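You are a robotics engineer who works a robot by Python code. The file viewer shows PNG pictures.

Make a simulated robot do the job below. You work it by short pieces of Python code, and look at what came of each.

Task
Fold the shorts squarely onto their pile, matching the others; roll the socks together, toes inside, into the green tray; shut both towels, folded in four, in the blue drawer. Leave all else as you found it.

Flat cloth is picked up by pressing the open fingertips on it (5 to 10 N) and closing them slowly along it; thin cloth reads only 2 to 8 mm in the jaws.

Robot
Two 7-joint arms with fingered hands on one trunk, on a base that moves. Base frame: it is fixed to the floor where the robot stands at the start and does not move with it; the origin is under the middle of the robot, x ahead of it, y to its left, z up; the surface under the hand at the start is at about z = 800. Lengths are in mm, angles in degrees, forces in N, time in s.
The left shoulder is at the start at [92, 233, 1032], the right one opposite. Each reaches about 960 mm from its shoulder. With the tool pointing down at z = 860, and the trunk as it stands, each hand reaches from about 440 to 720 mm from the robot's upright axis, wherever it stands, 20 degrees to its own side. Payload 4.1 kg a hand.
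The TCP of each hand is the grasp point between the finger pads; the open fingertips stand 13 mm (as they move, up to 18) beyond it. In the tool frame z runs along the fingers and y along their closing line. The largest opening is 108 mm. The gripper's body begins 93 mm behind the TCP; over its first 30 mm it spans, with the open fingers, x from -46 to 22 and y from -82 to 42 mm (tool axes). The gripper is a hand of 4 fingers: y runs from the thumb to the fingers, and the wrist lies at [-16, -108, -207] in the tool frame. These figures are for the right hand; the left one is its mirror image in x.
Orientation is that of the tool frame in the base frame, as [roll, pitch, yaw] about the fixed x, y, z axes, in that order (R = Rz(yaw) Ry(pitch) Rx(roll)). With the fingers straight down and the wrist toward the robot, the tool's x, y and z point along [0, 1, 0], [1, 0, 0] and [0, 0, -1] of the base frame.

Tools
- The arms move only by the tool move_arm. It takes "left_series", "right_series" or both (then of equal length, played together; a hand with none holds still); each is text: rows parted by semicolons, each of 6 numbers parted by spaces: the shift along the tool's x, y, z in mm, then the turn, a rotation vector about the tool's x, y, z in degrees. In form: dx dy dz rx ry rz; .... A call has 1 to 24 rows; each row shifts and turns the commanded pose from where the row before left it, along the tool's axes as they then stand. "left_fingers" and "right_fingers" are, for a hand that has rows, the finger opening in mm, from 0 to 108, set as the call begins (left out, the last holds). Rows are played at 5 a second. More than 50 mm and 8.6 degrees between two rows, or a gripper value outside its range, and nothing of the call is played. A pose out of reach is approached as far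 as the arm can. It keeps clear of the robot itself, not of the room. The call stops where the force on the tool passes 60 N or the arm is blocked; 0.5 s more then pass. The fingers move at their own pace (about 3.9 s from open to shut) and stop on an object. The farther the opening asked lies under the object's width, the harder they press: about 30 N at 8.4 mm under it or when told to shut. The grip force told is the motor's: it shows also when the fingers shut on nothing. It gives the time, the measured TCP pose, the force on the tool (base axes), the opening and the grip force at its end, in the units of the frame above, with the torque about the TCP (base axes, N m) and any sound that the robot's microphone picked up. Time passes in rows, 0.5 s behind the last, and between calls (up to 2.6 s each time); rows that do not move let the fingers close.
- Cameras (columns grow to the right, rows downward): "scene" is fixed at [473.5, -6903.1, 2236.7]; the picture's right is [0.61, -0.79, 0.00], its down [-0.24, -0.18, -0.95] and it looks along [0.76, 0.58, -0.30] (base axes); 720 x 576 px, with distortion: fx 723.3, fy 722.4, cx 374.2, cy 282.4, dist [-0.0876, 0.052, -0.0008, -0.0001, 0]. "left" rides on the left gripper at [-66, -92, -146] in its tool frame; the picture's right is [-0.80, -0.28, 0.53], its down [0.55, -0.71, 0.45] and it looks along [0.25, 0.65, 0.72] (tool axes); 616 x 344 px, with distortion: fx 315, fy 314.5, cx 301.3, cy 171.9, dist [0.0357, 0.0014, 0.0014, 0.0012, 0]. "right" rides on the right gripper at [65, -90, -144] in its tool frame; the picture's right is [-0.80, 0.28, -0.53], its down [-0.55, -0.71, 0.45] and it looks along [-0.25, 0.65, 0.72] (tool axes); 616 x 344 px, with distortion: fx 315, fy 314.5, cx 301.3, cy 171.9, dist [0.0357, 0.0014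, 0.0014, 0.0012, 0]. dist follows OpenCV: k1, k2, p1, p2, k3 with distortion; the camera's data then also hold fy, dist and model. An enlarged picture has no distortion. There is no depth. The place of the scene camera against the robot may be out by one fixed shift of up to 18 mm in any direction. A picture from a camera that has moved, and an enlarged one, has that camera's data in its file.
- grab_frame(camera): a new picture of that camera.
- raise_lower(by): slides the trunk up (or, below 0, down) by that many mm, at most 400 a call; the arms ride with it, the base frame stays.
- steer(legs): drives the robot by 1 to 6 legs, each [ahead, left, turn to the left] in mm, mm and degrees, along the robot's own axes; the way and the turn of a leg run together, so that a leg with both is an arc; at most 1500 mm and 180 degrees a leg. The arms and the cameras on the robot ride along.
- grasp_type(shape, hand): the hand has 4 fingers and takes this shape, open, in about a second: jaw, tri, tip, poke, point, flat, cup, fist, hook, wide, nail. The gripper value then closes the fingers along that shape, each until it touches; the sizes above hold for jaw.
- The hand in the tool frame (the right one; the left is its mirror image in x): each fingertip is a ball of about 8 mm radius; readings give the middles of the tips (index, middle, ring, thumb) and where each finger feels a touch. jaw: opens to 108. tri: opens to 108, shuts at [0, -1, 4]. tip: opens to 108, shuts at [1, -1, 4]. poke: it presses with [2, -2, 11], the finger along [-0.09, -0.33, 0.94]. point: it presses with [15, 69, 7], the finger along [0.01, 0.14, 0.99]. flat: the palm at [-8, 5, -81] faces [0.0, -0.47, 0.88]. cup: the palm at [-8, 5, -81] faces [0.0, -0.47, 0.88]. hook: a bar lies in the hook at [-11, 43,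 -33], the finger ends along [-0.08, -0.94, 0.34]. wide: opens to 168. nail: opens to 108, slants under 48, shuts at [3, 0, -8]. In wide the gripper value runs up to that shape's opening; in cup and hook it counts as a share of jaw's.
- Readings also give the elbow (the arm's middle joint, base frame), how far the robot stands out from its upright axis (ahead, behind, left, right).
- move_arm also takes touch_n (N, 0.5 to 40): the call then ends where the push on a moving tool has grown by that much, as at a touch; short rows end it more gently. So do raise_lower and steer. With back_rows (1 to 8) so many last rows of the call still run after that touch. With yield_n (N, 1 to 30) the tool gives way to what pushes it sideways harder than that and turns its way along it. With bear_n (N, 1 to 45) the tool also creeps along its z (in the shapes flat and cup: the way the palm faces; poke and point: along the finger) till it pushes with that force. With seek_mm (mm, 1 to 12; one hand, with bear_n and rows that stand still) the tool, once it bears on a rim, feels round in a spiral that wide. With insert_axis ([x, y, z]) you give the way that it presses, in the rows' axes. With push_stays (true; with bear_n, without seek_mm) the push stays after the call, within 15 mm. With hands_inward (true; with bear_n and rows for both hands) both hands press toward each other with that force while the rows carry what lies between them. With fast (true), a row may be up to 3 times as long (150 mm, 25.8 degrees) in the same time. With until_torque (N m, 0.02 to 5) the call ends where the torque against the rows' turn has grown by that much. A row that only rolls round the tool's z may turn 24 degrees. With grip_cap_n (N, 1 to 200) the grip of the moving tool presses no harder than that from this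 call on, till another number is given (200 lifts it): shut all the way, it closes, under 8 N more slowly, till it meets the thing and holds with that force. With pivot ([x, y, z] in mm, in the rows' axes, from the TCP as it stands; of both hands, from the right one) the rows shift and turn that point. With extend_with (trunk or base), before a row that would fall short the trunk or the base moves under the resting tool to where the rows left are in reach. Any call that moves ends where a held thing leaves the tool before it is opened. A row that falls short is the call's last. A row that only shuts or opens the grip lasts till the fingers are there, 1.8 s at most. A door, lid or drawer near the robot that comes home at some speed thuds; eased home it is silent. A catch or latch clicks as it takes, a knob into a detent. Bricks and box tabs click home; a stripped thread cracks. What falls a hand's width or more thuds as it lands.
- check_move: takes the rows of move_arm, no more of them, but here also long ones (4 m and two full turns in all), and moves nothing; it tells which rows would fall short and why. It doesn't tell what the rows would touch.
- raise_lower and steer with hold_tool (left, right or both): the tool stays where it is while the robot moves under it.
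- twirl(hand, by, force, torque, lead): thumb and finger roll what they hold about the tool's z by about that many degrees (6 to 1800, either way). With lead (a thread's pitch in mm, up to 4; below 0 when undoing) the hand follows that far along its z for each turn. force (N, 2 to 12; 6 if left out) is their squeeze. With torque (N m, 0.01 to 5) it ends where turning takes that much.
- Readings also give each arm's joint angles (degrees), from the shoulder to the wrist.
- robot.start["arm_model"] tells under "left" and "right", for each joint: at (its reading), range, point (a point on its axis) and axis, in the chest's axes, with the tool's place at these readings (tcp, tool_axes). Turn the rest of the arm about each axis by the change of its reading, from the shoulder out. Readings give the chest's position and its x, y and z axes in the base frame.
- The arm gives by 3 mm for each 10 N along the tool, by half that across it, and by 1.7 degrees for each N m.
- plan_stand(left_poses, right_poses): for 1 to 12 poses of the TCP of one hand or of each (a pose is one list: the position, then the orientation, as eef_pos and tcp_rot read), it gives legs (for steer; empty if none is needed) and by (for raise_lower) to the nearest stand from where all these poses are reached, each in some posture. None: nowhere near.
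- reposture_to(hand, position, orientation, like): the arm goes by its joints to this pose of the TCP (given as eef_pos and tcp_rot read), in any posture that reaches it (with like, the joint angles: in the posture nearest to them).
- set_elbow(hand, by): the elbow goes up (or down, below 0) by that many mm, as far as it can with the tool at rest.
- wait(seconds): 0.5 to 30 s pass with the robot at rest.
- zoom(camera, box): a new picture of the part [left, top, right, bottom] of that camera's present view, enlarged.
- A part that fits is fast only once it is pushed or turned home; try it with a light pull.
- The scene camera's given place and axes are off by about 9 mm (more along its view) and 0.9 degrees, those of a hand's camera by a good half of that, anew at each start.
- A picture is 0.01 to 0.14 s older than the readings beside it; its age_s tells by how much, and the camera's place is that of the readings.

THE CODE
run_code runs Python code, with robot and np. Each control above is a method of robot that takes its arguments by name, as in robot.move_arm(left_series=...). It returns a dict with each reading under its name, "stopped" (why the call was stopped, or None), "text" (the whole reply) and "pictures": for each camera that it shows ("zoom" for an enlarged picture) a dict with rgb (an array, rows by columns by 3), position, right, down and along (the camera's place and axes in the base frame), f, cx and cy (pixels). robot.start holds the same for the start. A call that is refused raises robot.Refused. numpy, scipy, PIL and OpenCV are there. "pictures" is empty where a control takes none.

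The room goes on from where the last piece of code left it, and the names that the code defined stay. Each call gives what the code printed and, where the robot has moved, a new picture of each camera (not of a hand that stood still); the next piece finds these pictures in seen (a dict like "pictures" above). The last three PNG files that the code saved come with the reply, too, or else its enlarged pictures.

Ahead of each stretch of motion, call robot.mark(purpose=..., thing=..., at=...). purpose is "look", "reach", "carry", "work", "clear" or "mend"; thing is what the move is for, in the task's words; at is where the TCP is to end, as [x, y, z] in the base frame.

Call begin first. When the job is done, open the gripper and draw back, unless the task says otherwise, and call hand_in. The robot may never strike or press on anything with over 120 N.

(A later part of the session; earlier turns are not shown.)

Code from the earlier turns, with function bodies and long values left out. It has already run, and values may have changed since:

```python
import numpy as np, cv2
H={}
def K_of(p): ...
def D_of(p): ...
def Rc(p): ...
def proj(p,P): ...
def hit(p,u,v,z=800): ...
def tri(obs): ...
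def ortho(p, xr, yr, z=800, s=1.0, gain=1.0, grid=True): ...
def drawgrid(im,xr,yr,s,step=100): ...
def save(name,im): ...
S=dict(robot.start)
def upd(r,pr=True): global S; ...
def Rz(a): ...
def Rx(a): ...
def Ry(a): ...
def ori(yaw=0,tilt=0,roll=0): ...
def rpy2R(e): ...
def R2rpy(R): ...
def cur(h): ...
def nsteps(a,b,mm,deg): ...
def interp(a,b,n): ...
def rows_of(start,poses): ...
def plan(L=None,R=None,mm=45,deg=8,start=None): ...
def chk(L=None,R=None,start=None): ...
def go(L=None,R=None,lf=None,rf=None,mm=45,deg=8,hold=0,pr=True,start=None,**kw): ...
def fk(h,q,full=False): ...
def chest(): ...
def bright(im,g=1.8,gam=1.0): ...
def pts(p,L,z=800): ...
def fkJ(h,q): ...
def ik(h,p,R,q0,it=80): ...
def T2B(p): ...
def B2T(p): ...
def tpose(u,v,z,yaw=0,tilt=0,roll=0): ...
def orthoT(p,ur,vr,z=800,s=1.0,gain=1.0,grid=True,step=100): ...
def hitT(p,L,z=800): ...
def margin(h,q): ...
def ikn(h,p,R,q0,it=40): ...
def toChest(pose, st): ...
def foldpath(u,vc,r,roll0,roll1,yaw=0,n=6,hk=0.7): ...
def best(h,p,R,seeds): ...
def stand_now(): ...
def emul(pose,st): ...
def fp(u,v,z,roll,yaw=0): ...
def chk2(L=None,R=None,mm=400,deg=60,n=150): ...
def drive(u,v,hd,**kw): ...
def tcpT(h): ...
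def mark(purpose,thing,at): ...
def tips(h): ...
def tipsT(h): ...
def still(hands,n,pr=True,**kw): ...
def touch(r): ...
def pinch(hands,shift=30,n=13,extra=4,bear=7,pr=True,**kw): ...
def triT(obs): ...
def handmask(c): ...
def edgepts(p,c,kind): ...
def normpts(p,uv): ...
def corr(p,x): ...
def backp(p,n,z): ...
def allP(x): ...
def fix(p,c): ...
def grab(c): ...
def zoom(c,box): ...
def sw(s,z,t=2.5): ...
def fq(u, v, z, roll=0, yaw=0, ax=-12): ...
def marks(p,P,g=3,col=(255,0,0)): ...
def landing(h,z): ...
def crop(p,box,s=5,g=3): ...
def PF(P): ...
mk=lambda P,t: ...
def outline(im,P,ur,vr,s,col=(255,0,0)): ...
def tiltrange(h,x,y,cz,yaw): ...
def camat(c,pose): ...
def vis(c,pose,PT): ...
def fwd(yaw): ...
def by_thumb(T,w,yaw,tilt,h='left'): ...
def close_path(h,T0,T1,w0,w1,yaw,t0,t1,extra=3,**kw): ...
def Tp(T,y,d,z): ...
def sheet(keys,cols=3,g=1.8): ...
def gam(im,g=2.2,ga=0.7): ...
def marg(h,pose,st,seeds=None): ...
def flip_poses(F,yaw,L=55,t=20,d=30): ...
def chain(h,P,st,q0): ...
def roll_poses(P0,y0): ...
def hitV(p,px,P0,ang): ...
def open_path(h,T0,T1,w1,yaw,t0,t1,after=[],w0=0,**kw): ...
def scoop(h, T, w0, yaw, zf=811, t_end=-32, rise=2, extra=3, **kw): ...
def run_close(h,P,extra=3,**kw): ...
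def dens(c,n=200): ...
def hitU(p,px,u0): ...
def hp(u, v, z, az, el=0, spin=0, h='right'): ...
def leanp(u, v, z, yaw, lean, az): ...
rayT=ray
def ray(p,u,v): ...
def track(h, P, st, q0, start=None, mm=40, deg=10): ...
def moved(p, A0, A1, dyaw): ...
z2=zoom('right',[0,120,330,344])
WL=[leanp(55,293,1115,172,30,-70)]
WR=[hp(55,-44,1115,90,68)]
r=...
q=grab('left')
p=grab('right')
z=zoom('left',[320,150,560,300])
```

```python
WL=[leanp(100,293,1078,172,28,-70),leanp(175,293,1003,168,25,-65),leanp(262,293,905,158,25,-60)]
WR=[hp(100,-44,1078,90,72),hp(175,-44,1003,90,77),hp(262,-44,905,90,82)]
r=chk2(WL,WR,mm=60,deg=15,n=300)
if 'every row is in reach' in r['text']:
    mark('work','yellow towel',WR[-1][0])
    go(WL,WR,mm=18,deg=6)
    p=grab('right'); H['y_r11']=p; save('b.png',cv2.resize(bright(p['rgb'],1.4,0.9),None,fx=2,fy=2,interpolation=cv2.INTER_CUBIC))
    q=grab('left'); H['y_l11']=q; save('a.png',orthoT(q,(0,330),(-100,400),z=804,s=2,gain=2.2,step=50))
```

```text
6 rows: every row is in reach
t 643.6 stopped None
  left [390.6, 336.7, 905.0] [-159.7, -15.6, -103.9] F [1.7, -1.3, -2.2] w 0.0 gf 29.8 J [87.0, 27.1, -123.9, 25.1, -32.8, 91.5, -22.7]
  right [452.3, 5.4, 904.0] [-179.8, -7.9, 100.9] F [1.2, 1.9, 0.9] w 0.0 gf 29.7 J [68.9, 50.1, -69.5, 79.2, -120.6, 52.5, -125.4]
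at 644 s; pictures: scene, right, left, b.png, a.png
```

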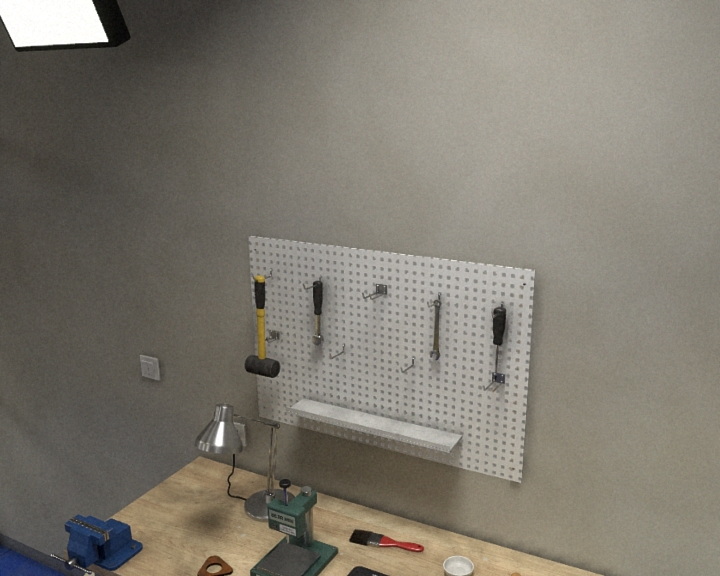

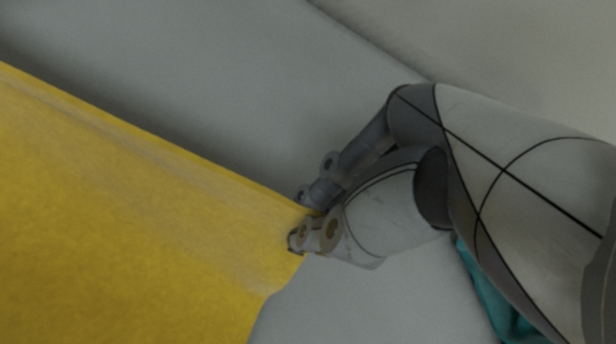

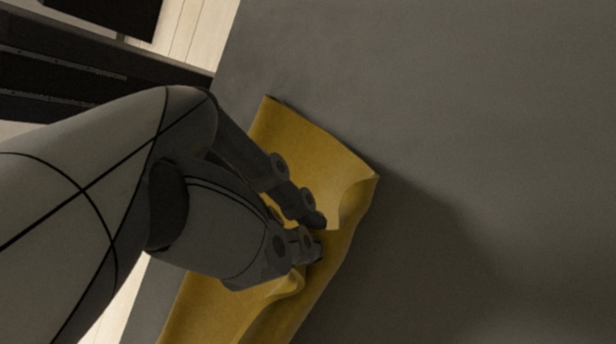

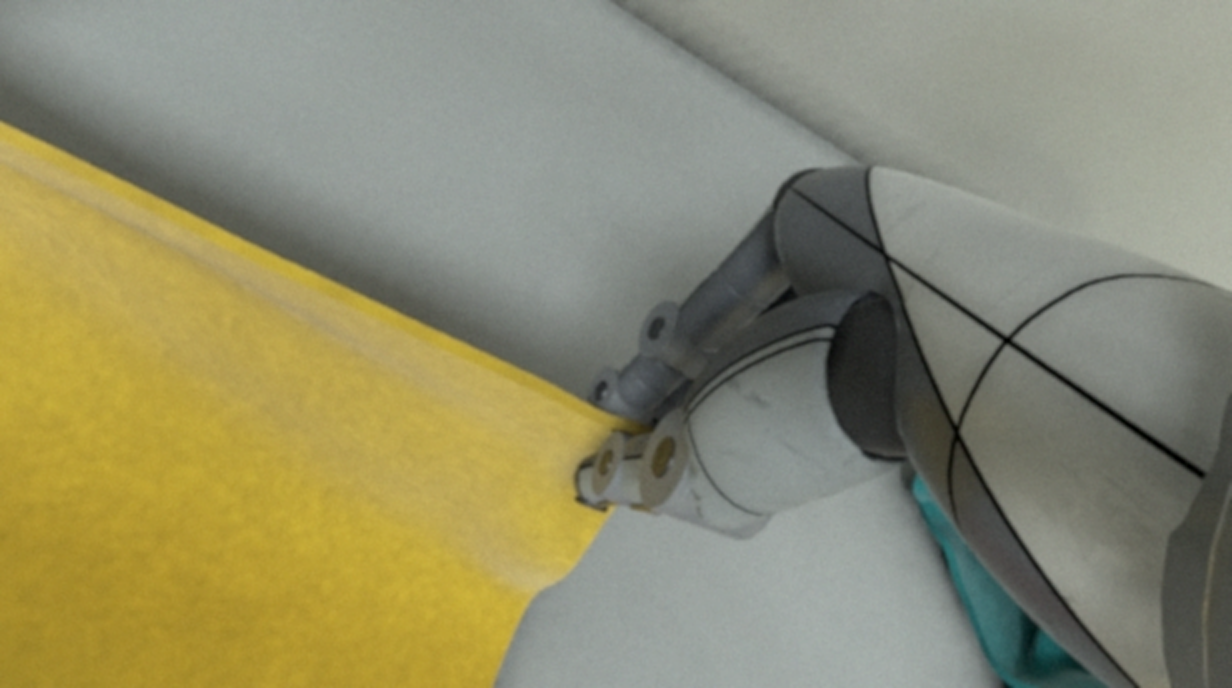

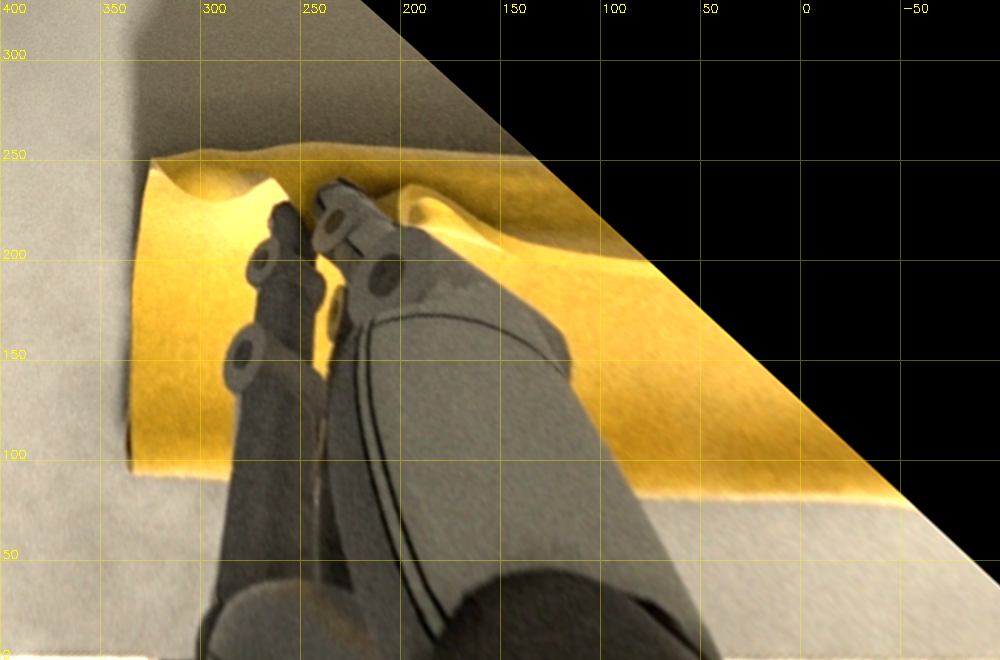

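```python
WL=[leanp(212,293,895,135,22,-45),leanp(140,292,866,105,25,-20)]
WR=[tpose(202,-44,895,-3,18,4),tpose(126,-44,866,-6,38,0)]
WL2=[leanp(109,292,828,100,22,-15)]; WR2=[tpose(94,-44,826,-6,42,0)]
print(track('left',WL+WL2,stand_now(),np.array(S['left_joint angles']))); print(track('right',WR+WR2,stand_now(),np.array(S['right_joint angles'])))
r=chk2(WL+WL2,WR+WR2,mm=60,deg=15,n=300)
if 'every row is in reach' in r['text']:
    mark('work','yellow towel',WR2[-1][0])
    go(WL,WR,mm=16,deg=6)
    p=grab('right'); H['y_r12']=p; save('b.png',cv2.resize(bright(p['rgb'],1.4,0.9),None,fx=2,fy=2,interpolation=cv2.INTER_CUBIC))
    q=grab('left'); H['y_l12']=q; save('a.png',cv2.resize(bright(q['rgb'],2.2,0.9),None,fx=2,fy=2,interpolation=cv2.INTER_CUBIC))
```

```text
([27, 31, 31], [92, 34, -115, 91, -105, 76, 7])
([7, 1, 1], [94, 9, -146, 113, -162, 104, -10])
    6 rows: every row is in reach
t 646.9 stopped None
  left [265.4, 313.5, 866.2] [-165.3, 20.4, -151.2] F [-0.1, -1.1, -1.5] w 0.0 gf 30.0 J [101.6, 34.8, -124.6, 90.9, -93.7, 65.5, 7.6]
  right [317.1, -17.9, 867.5] [141.9, 0.0, 95.0] F [1.7, 4.2, 0.5] w 0.0 gf 30.1 J [100.3, 19.4, -139.4, 117.2, -163.8, 96.1, -18.5]
at 647 s; pictures: scene, right, left, b.png, a.png
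```

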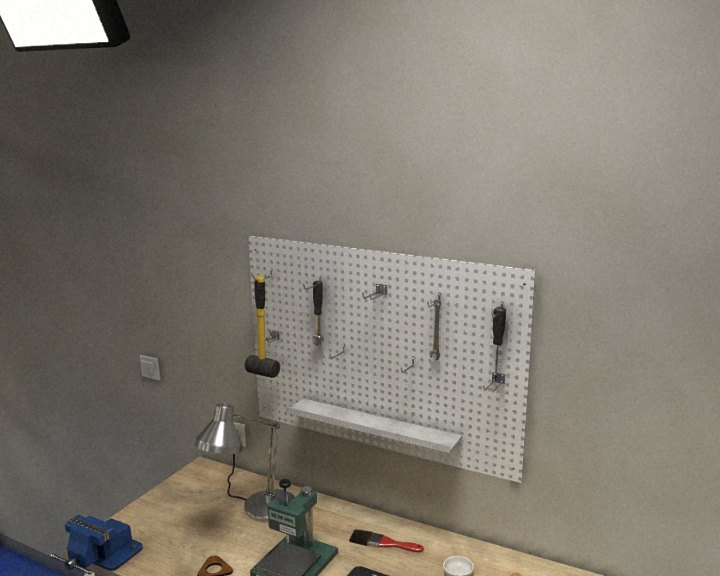

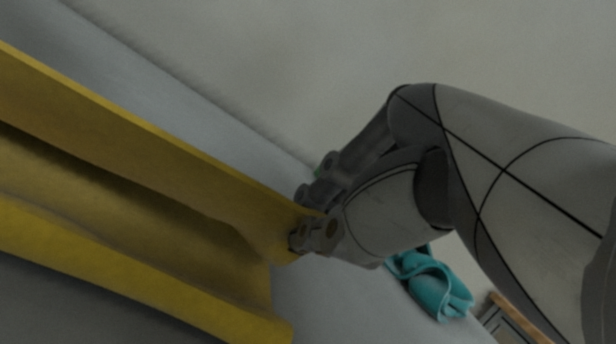

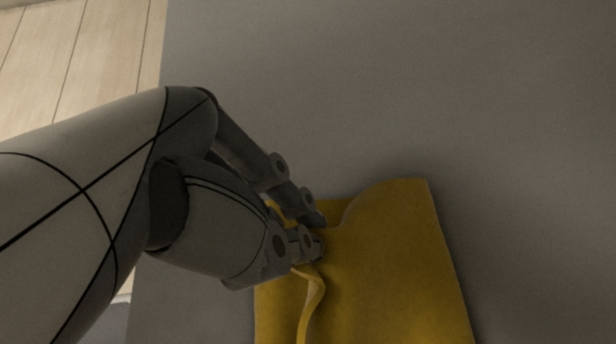

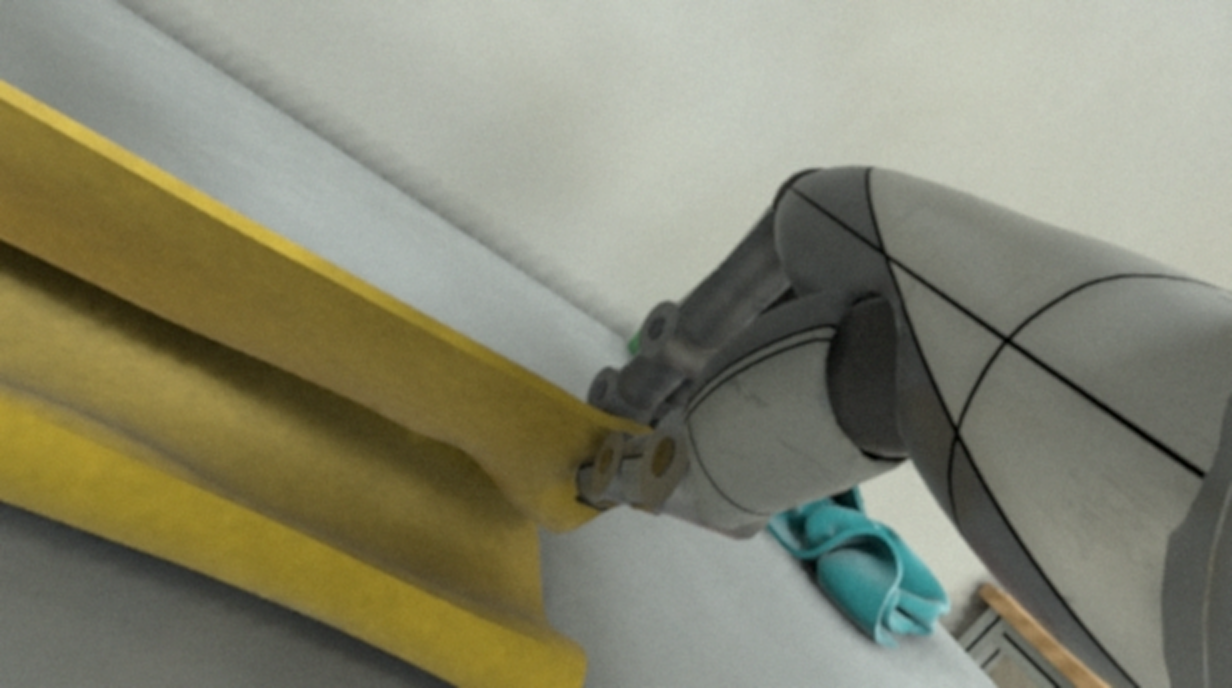

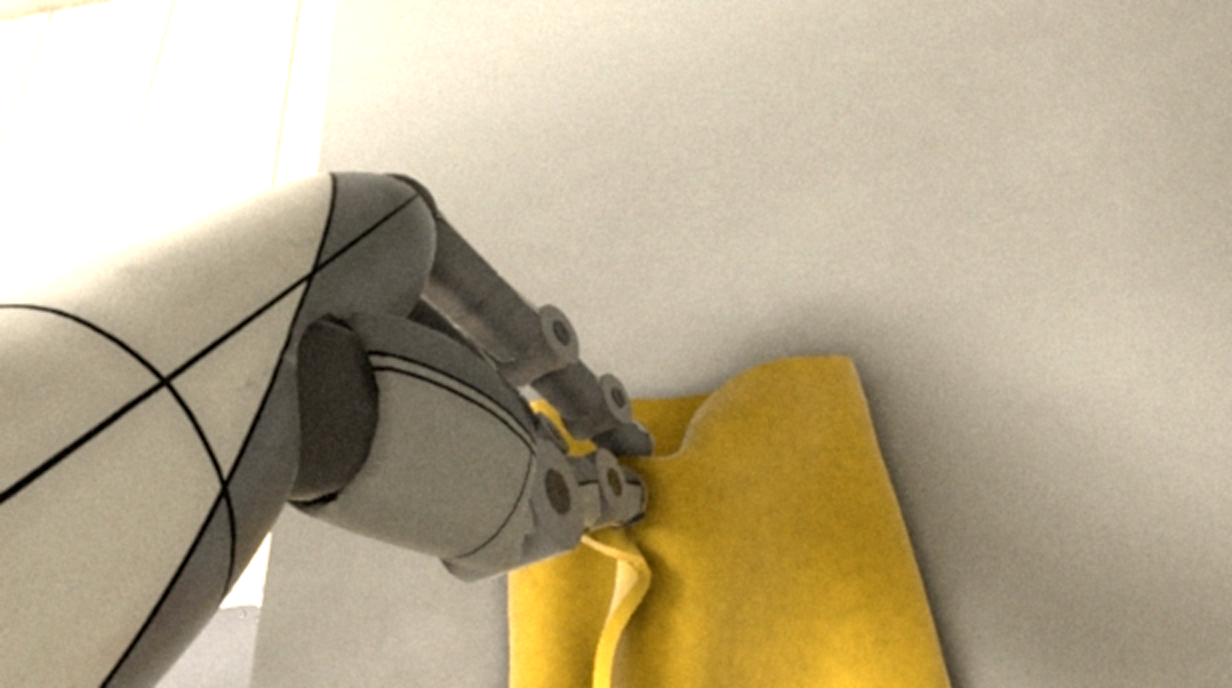

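```python
z=zoom('right',[180,230,360,344]); save('a.png',cv2.resize(bright(z['rgb'],2.0,0.9),None,fx=2,fy=2,interpolation=cv2.INTER_CUBIC))
p=H['y_r12']; q=H['y_l12']
print('camR',B2T(p['position']).round(0))
print('R near edge',hitT(p,[(0,250),(100,286),(220,342)],803).tolist())
print('R band back',hitT(p,[(0,192),(130,250),(272,312)],806).tolist(),hitT(p,[(0,192),(130,250),(272,312)],820).tolist())
print('R side edge',hitT(p,[(270,270),(272,310),(293,328)],804).tolist())
print('L near edge',hitT(q,[(254,290),(255,340)],804).tolist(),'L side',hitT(q,[(268,200),(330,199),(352,197)],804).tolist())
z=zoom('left',[230,160,450,344]); save('b.png',cv2.resize(bright(z['rgb'],2.4,0.9),None,fx=2,fy=2,interpolation=cv2.INTER_CUBIC))
save('c.png',cv2.resize(bright(H['y_l11']['rgb'][60:344,130:450],2.4,0.9),None,fx=3,fy=3,interpolation=cv2.INTER_CUBIC))
```

```text
camR [-42.  44. 921.]
R near edge [[91.7, 78.2, 803.0], [91.6, 39.1, 803.0], [85.1, -22.9, 803.0]]
R band back [[121.2, 97.5, 806.0], [118.6, 35.8, 806.0], [118.3, -56.7, 806.0]] [[101.4, 91.0, 820.0], [99.2, 36.8, 820.0], [98.9, -44.5, 820.0]]
R side edge [[166.7, -62.1, 804.0], [122.9, -58.6, 804.0], [115.0, -74.2, 804.0]]
L near edge [[91.8, 274.6, 804.0], [91.1, 242.6, 804.0]] L side [[106.9, 343.2, 804.0], [157.7, 335.5, 804.0], [175.3, 334.2, 804.0]]
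at 647 s; pictures: a.png, b.png, c.png
```

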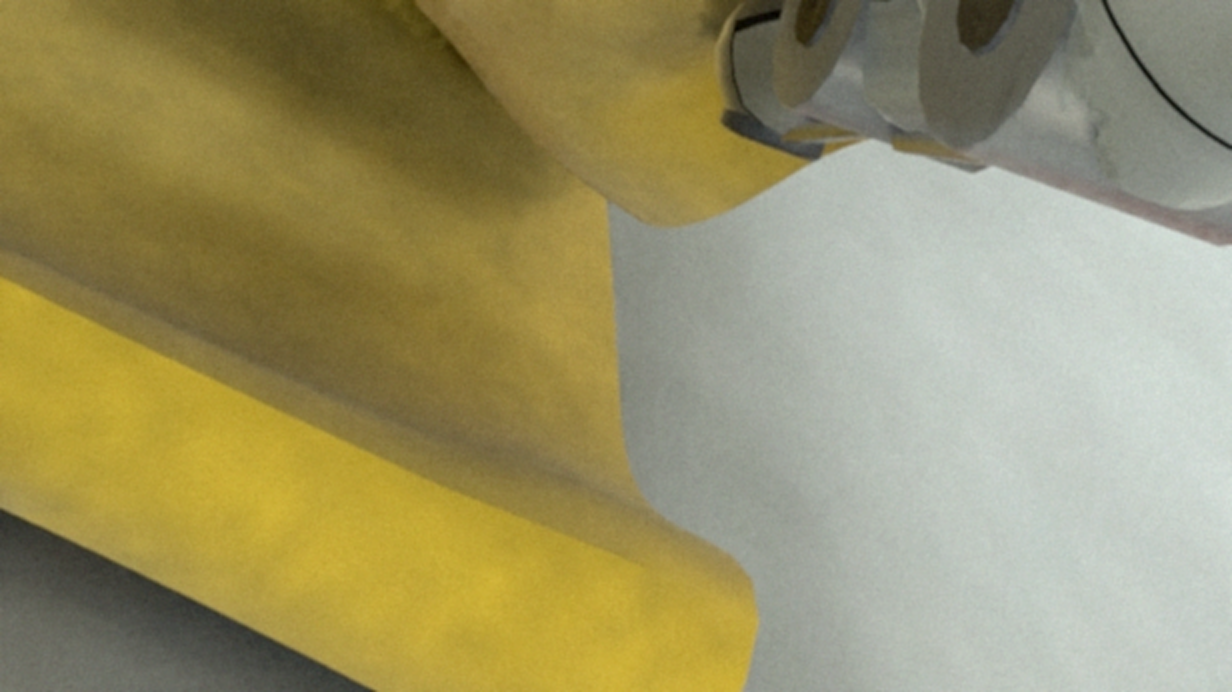

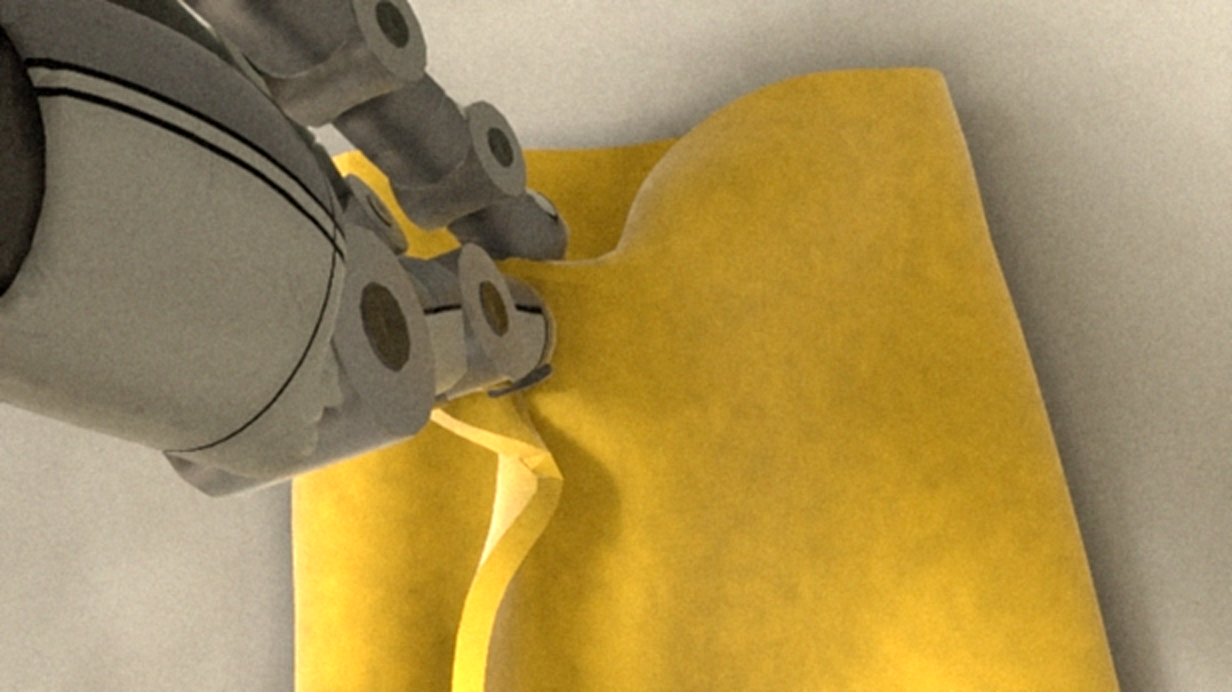

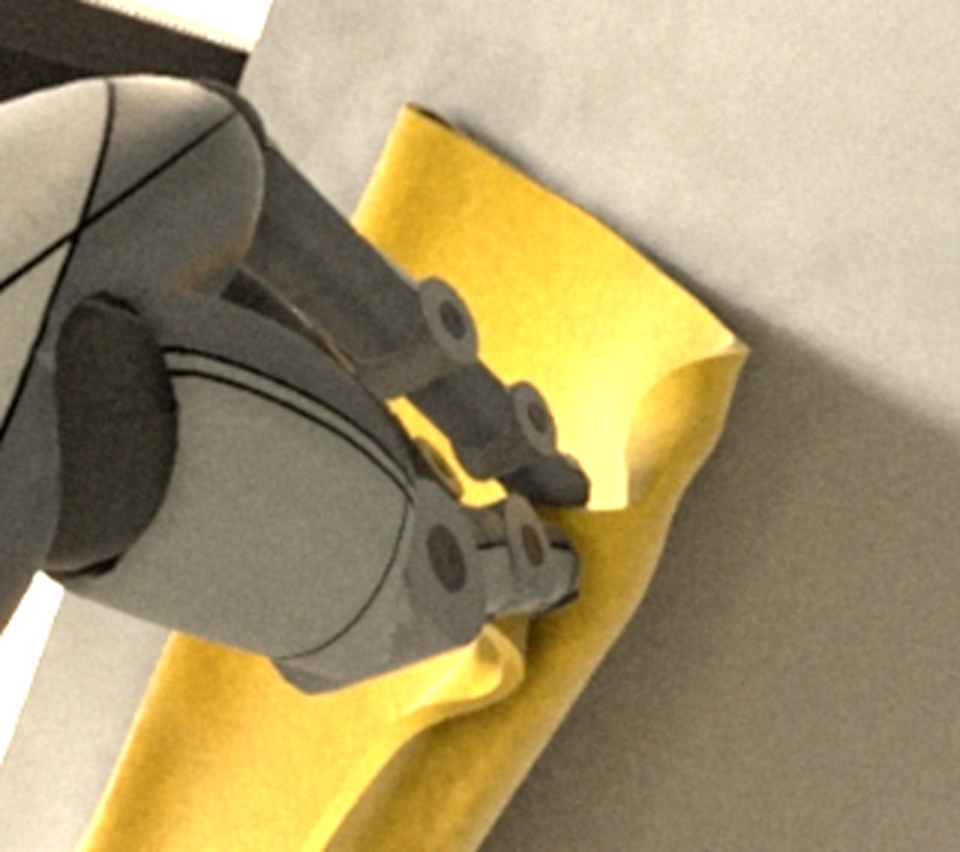

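```python
WL=[leanp(110,292,1010,140,25,-45),leanp(45,293,1200,172,30,-60)]
WR=[tpose(105,-44,1010,-3,15,8),hp(45,-44,1200,90,70)]
r=chk2(WL,WR,mm=60,deg=15,n=300)
if 'every row is in reach' in r['text']:
    mark('mend','yellow towel',WR[-1][0])
    go(WL,WR,mm=24,deg=7,hold=2)
```

```text
7 rows: every row is in reach
t 651.4 stopped None
  left [173.1, 295.8, 1199.4] [-160.7, -23.1, -90.9] F [1.9, -0.4, -0.4] w 0.0 gf 30.2 J [115.2, 69.7, -108.2, 93.6, -33.5, 87.8, 19.4]
  right [238.8, -35.1, 1199.4] [-179.8, -20.0, 100.9] F [1.2, 0.7, 0.5] w 0.0 gf 30.1 J [135.0, 81.5, -120.4, 119.7, -82.6, 41.8, -110.4]
at 652 s; pictures: scene, right, left
```

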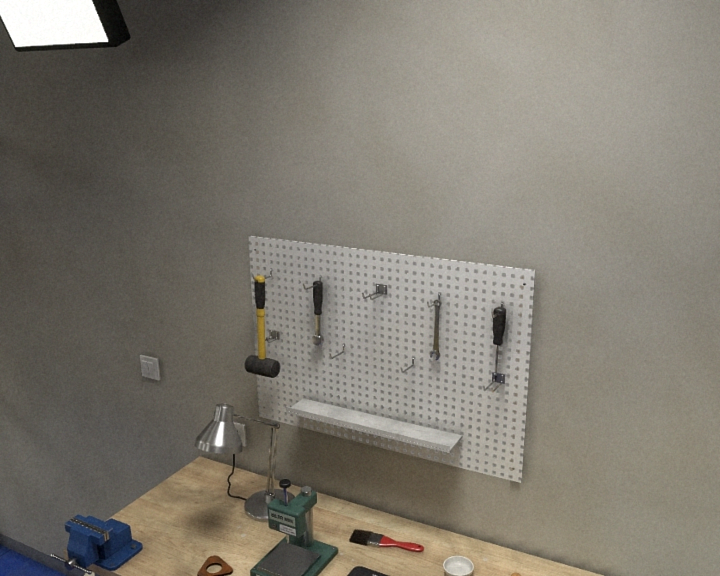

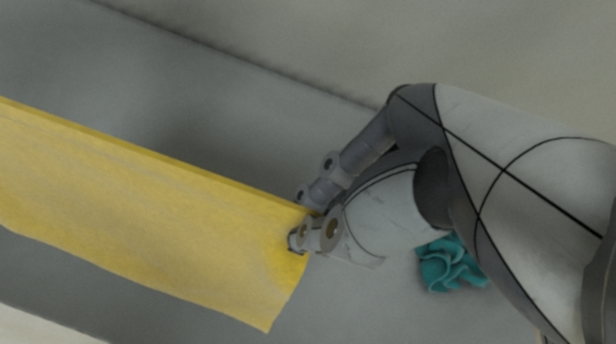

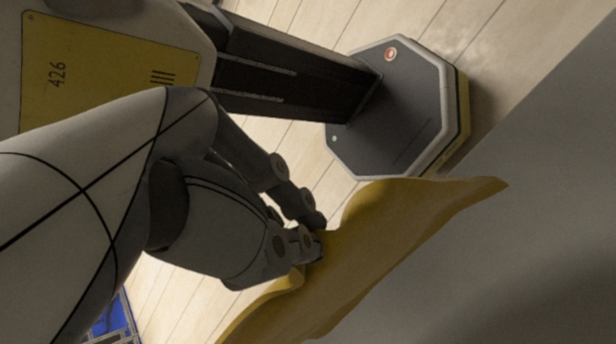

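```python
p=grab('right'); H['y_r13']=p; save('b.png',cv2.resize(bright(p['rgb'],1.4,0.9),None,fx=2,fy=2,interpolation=cv2.INTER_CUBIC))
q=grab('left'); H['y_l13']=q; save('a.png',cv2.resize(bright(q['rgb'],2.2,0.9),None,fx=2,fy=2,interpolation=cv2.INTER_CUBIC))
print(B2T(p['position']).round(0),B2T(q['position']).round(0))
```

```text
[ -58.  -32. 1365.] [ 108.  409. 1328.]
at 653 s; pictures: b.png, a.png
```

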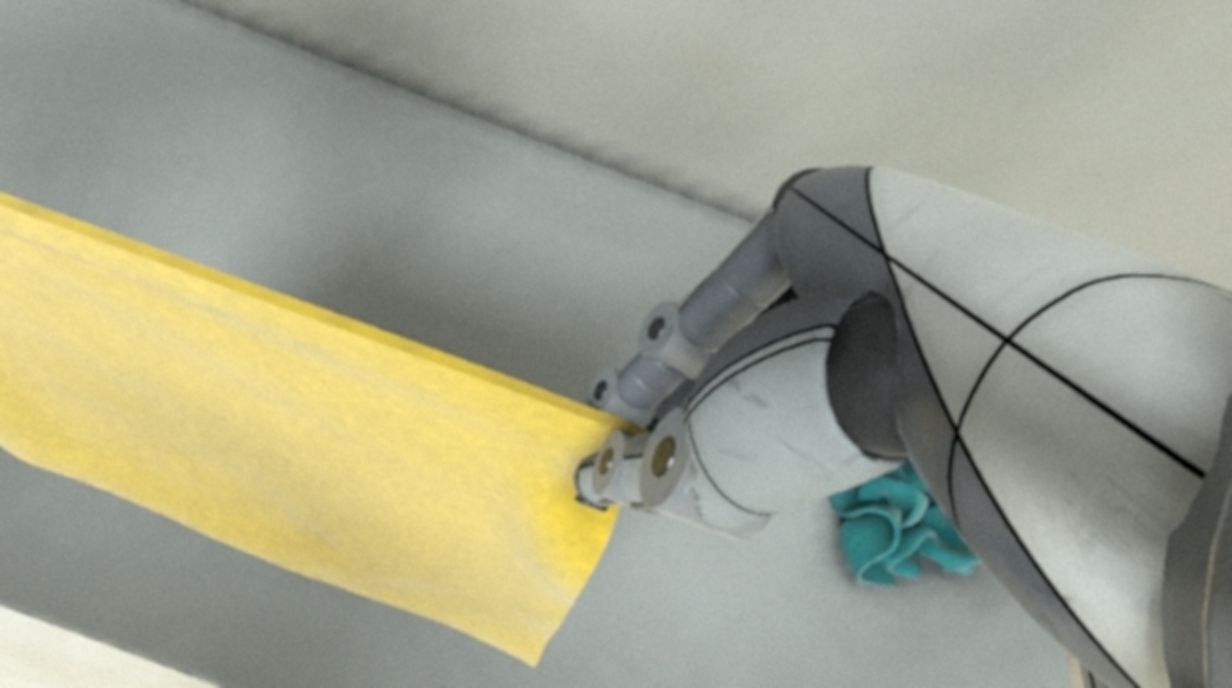

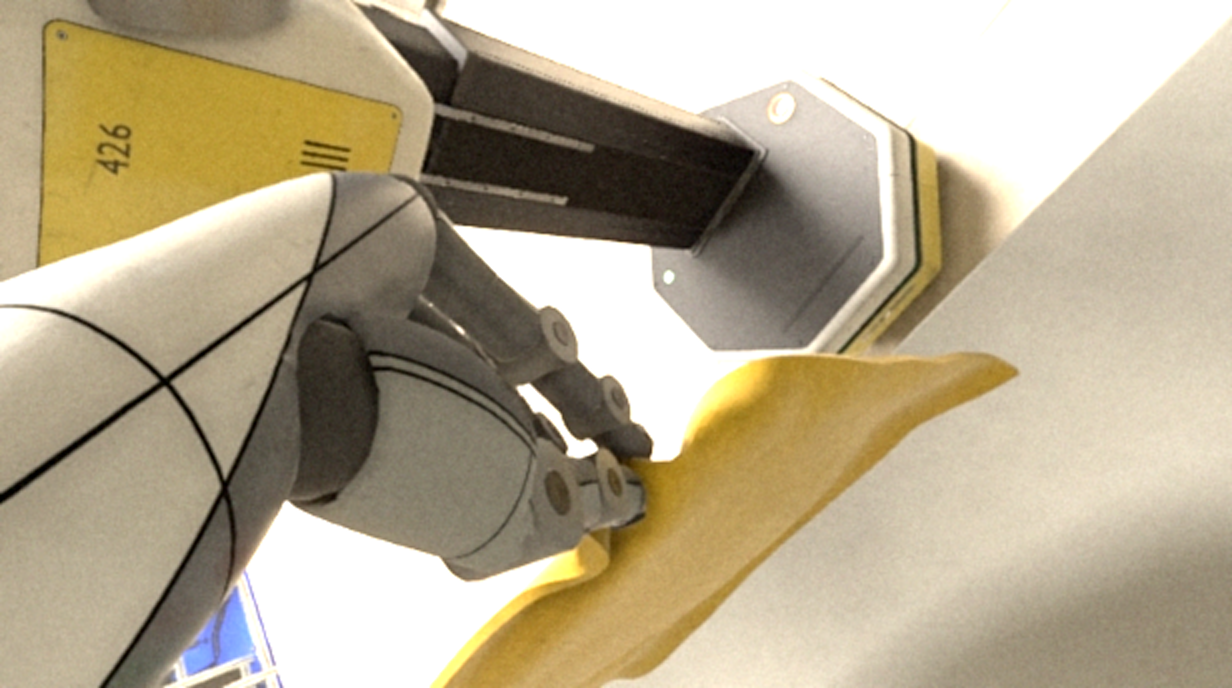

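```python
triT([(q,325,337),(p,268,333)])
for zz in (810,840,870,900):
    print(zz,'L',hitT(q,[(509,186),(460,212),(400,262),(340,322),(325,337)],zz)[:,:2].tolist())
    print(zz,'R',hitT(p,[(5,228),(70,254),(150,288),(220,313),(268,333)],zz)[:,:2].tolist())
z=zoom('left',[290,160,540,344]); save('a.png',cv2.resize(bright(z['rgb'],2.6,0.8),None,fx=2,fy=2,interpolation=cv2.INTER_CUBIC))
```

```text
[ 52.  -61.3 904.7] [array([-0.4, -2. ]), array([ 1.5, -2.1])]
810 L [[64.3, 311.7], [46.6, 238.0], [39.4, 98.5], [42.2, -106.1], [42.8, -168.7]]
810 R [[79.2, 387.6], [75.8, 275.9], [70.1, 135.7], [72.6, 17.0], [71.0, -66.0]]
840 L [[66.9, 317.3], [50.1, 247.9], [43.4, 116.5], [46.0, -76.2], [46.6, -135.2]]
840 R [[71.8, 364.9], [68.6, 259.3], [63.2, 126.6], [65.5, 14.3], [64.0, -64.2]]
870 L [[69.4, 323.0], [53.7, 257.9], [47.4, 134.5], [49.8, -46.4], [50.3, -101.8]]
870 R [[64.3, 342.2], [61.3, 242.6], [56.2, 117.5], [58.4, 11.7], [57.0, -62.4]]
900 L [[71.9, 328.6], [57.3, 267.8], [51.4, 152.5], [53.6, -16.6], [54.1, -68.3]]
900 R [[56.9, 319.5], [54.1, 225.9], [49.3, 108.5], [51.3, 9.0], [50.0, -60.5]]
at 653 s; pictures: a.png
```

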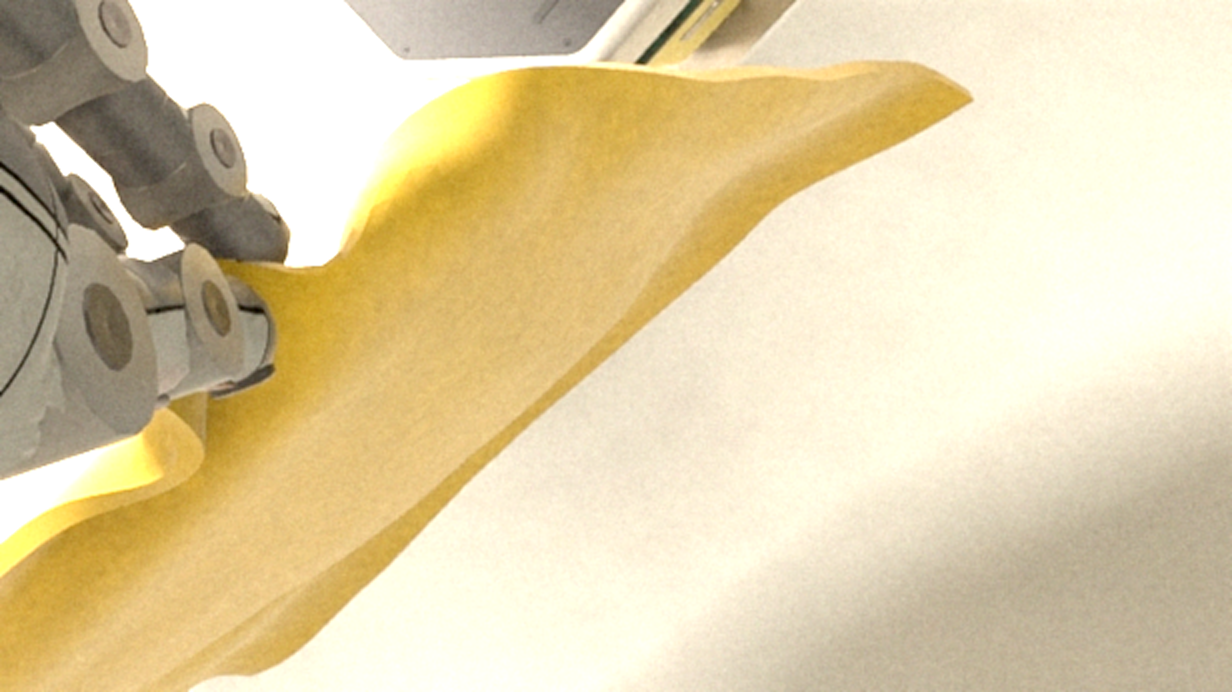

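```python
path=[(-45,1130),(-50,1035),(50,1030),(140,1005),(215,960),(285,905)]
yl=[170,168,165,160,150,138]; el=[70,70,72,76,80,84]
WL=[leanp(u,293,zz,y_,26,-60) for (u,zz),y_ in zip(path,yl)]; WR=[hp(u,-44,zz,86,e_) for (u,zz),e_ in zip(path,el)]
r=chk2(WL,WR,mm=100,deg=15,n=300)
if 'every row is in reach' in r['text']:
    mark('work','yellow towel',WR[-1][0])
    go(WL,WR,mm=[24,20,20,20,20,20],deg=6)
    p=grab('right'); H['y_r14']=p; save('b.png',cv2.resize(bright(p['rgb'],1.4,0.9),None,fx=2,fy=2,interpolation=cv2.INTER_CUBIC))
    q=grab('left'); H['y_l14']=q; save('a.png',orthoT(q,(0,330),(-100,400),z=804,s=2,gain=2.2,step=50))
```

```text
8 rows: every row is in reach
t 658.6 stopped None
  left [181.7, 296.7, 1029.7] [-161.0, -18.1, -97.0] F [1.0, -0.7, -1.3] w 0.0 gf 29.7 J [102.4, 62.8, -111.8, 96.4, -45.6, 74.5, 14.1]
  right [244.1, -34.1, 1029.5] [179.9, -18.1, 97.1] F [0.0, 0.7, 1.9] w 0.0 gf 30.0 J [49.5, 64.6, -34.8, 127.0, -121.8, 79.3, -104.7]
t 663.1 stopped None
  left [412.9, 341.2, 906.1] [-155.0, -7.7, -122.5] F [3.0, -1.6, -0.2] w 0.0 gf 29.6 J [87.4, 26.7, -114.8, 25.9, -51.0, 87.1, -34.4]
  right [475.6, 10.4, 905.2] [179.7, -5.9, 97.2] F [-0.1, 0.2, 0.5] w 0.0 gf 30.0 J [59.7, 42.1, -48.9, 75.0, -132.9, 64.5, -132.5]
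at 663 s; pictures: scene, right, left, b.png, a.png
```

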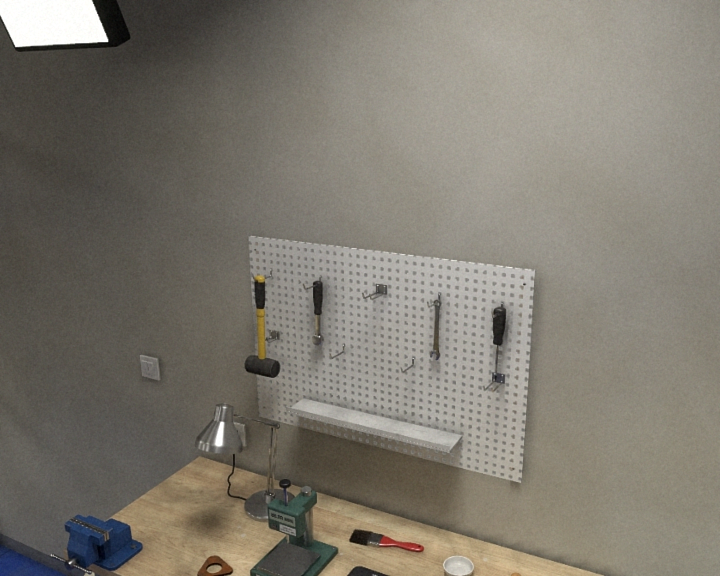

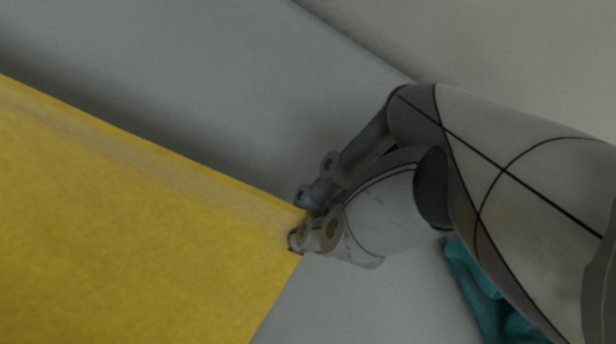

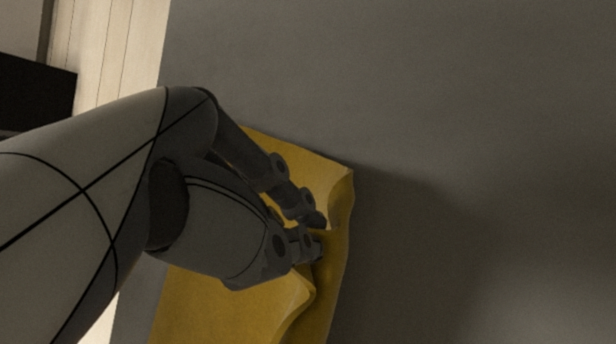

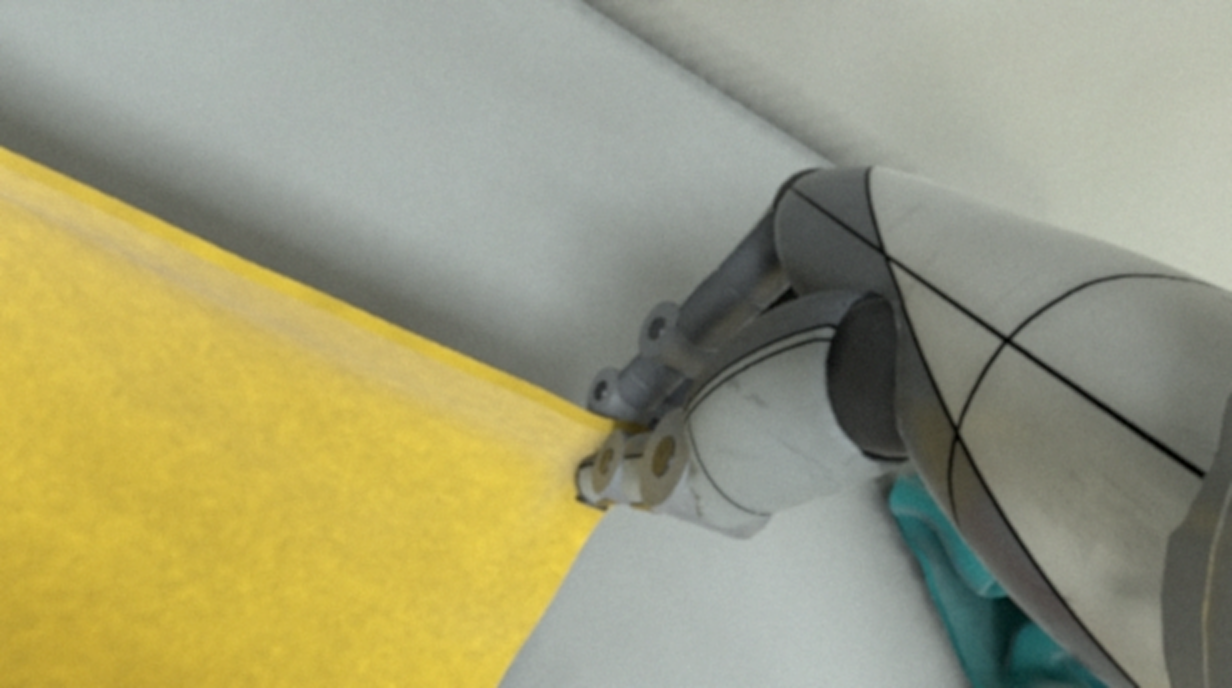

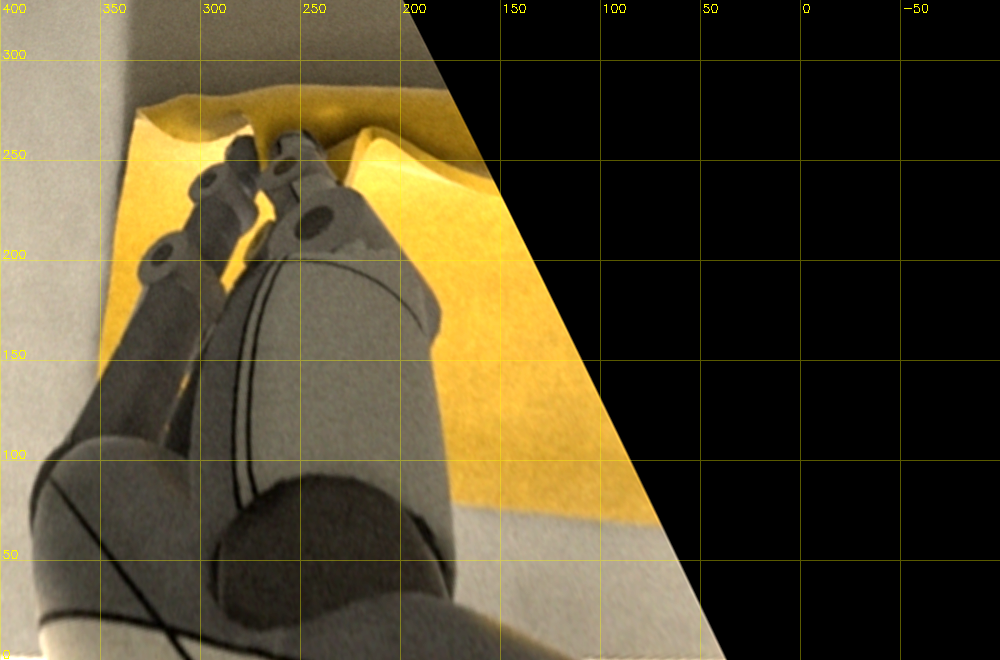

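```python
WL=[leanp(222,299,898,122,22,-45),leanp(138,307,862,100,24,-20)]
WR=[tpose(198,-37,898,-8,14,4),tpose(102,-28,862,-14,32,0)]
WL2=[leanp(111,310,828,96,20,-15)]; WR2=[tpose(75,-25,826,-16,36,0)]
r=chk2(WL+WL2,WR+WR2+[tpose(45,-25,830,-16,26,0)],mm=60,deg=15,n=300)
if 'every row is in reach' in r['text']:
    mark('work','yellow towel',WR2[-1][0])
    go(WL,WR,mm=16,deg=6)
    p=grab('right'); H['y_r15']=p; save('b.png',cv2.resize(bright(p['rgb'],1.6,0.9),None,fx=2,fy=2,interpolation=cv2.INTER_CUBIC))
    q=grab('left'); H['y_l15']=q; save('a.png',orthoT(q,(30,300),(180,420),z=804,s=3,gain=2.2,step=20))
    save('c.png',orthoT(p,(20,200),(-100,140),z=804,s=3,gain=1.8,step=20))
```

```text
6 rows: every row is in reach
t 666.2 stopped None
  left [261.0, 328.0, 861.9] [-167.2, 20.7, -156.8] F [1.4, -2.5, -1.1] w 0.0 gf 29.9 J [101.9, 35.8, -126.4, 92.9, -97.4, 64.2, 5.4]
  right [292.0, -7.0, 863.9] [148.1, -0.2, 86.9] F [0.6, 3.7, 0.4] w 0.0 gf 29.9 J [87.7, 33.3, -115.0, 119.3, -163.9, 101.3, -42.2]
at 667 s; pictures: scene, right, left, b.png, a.png, c.png
```

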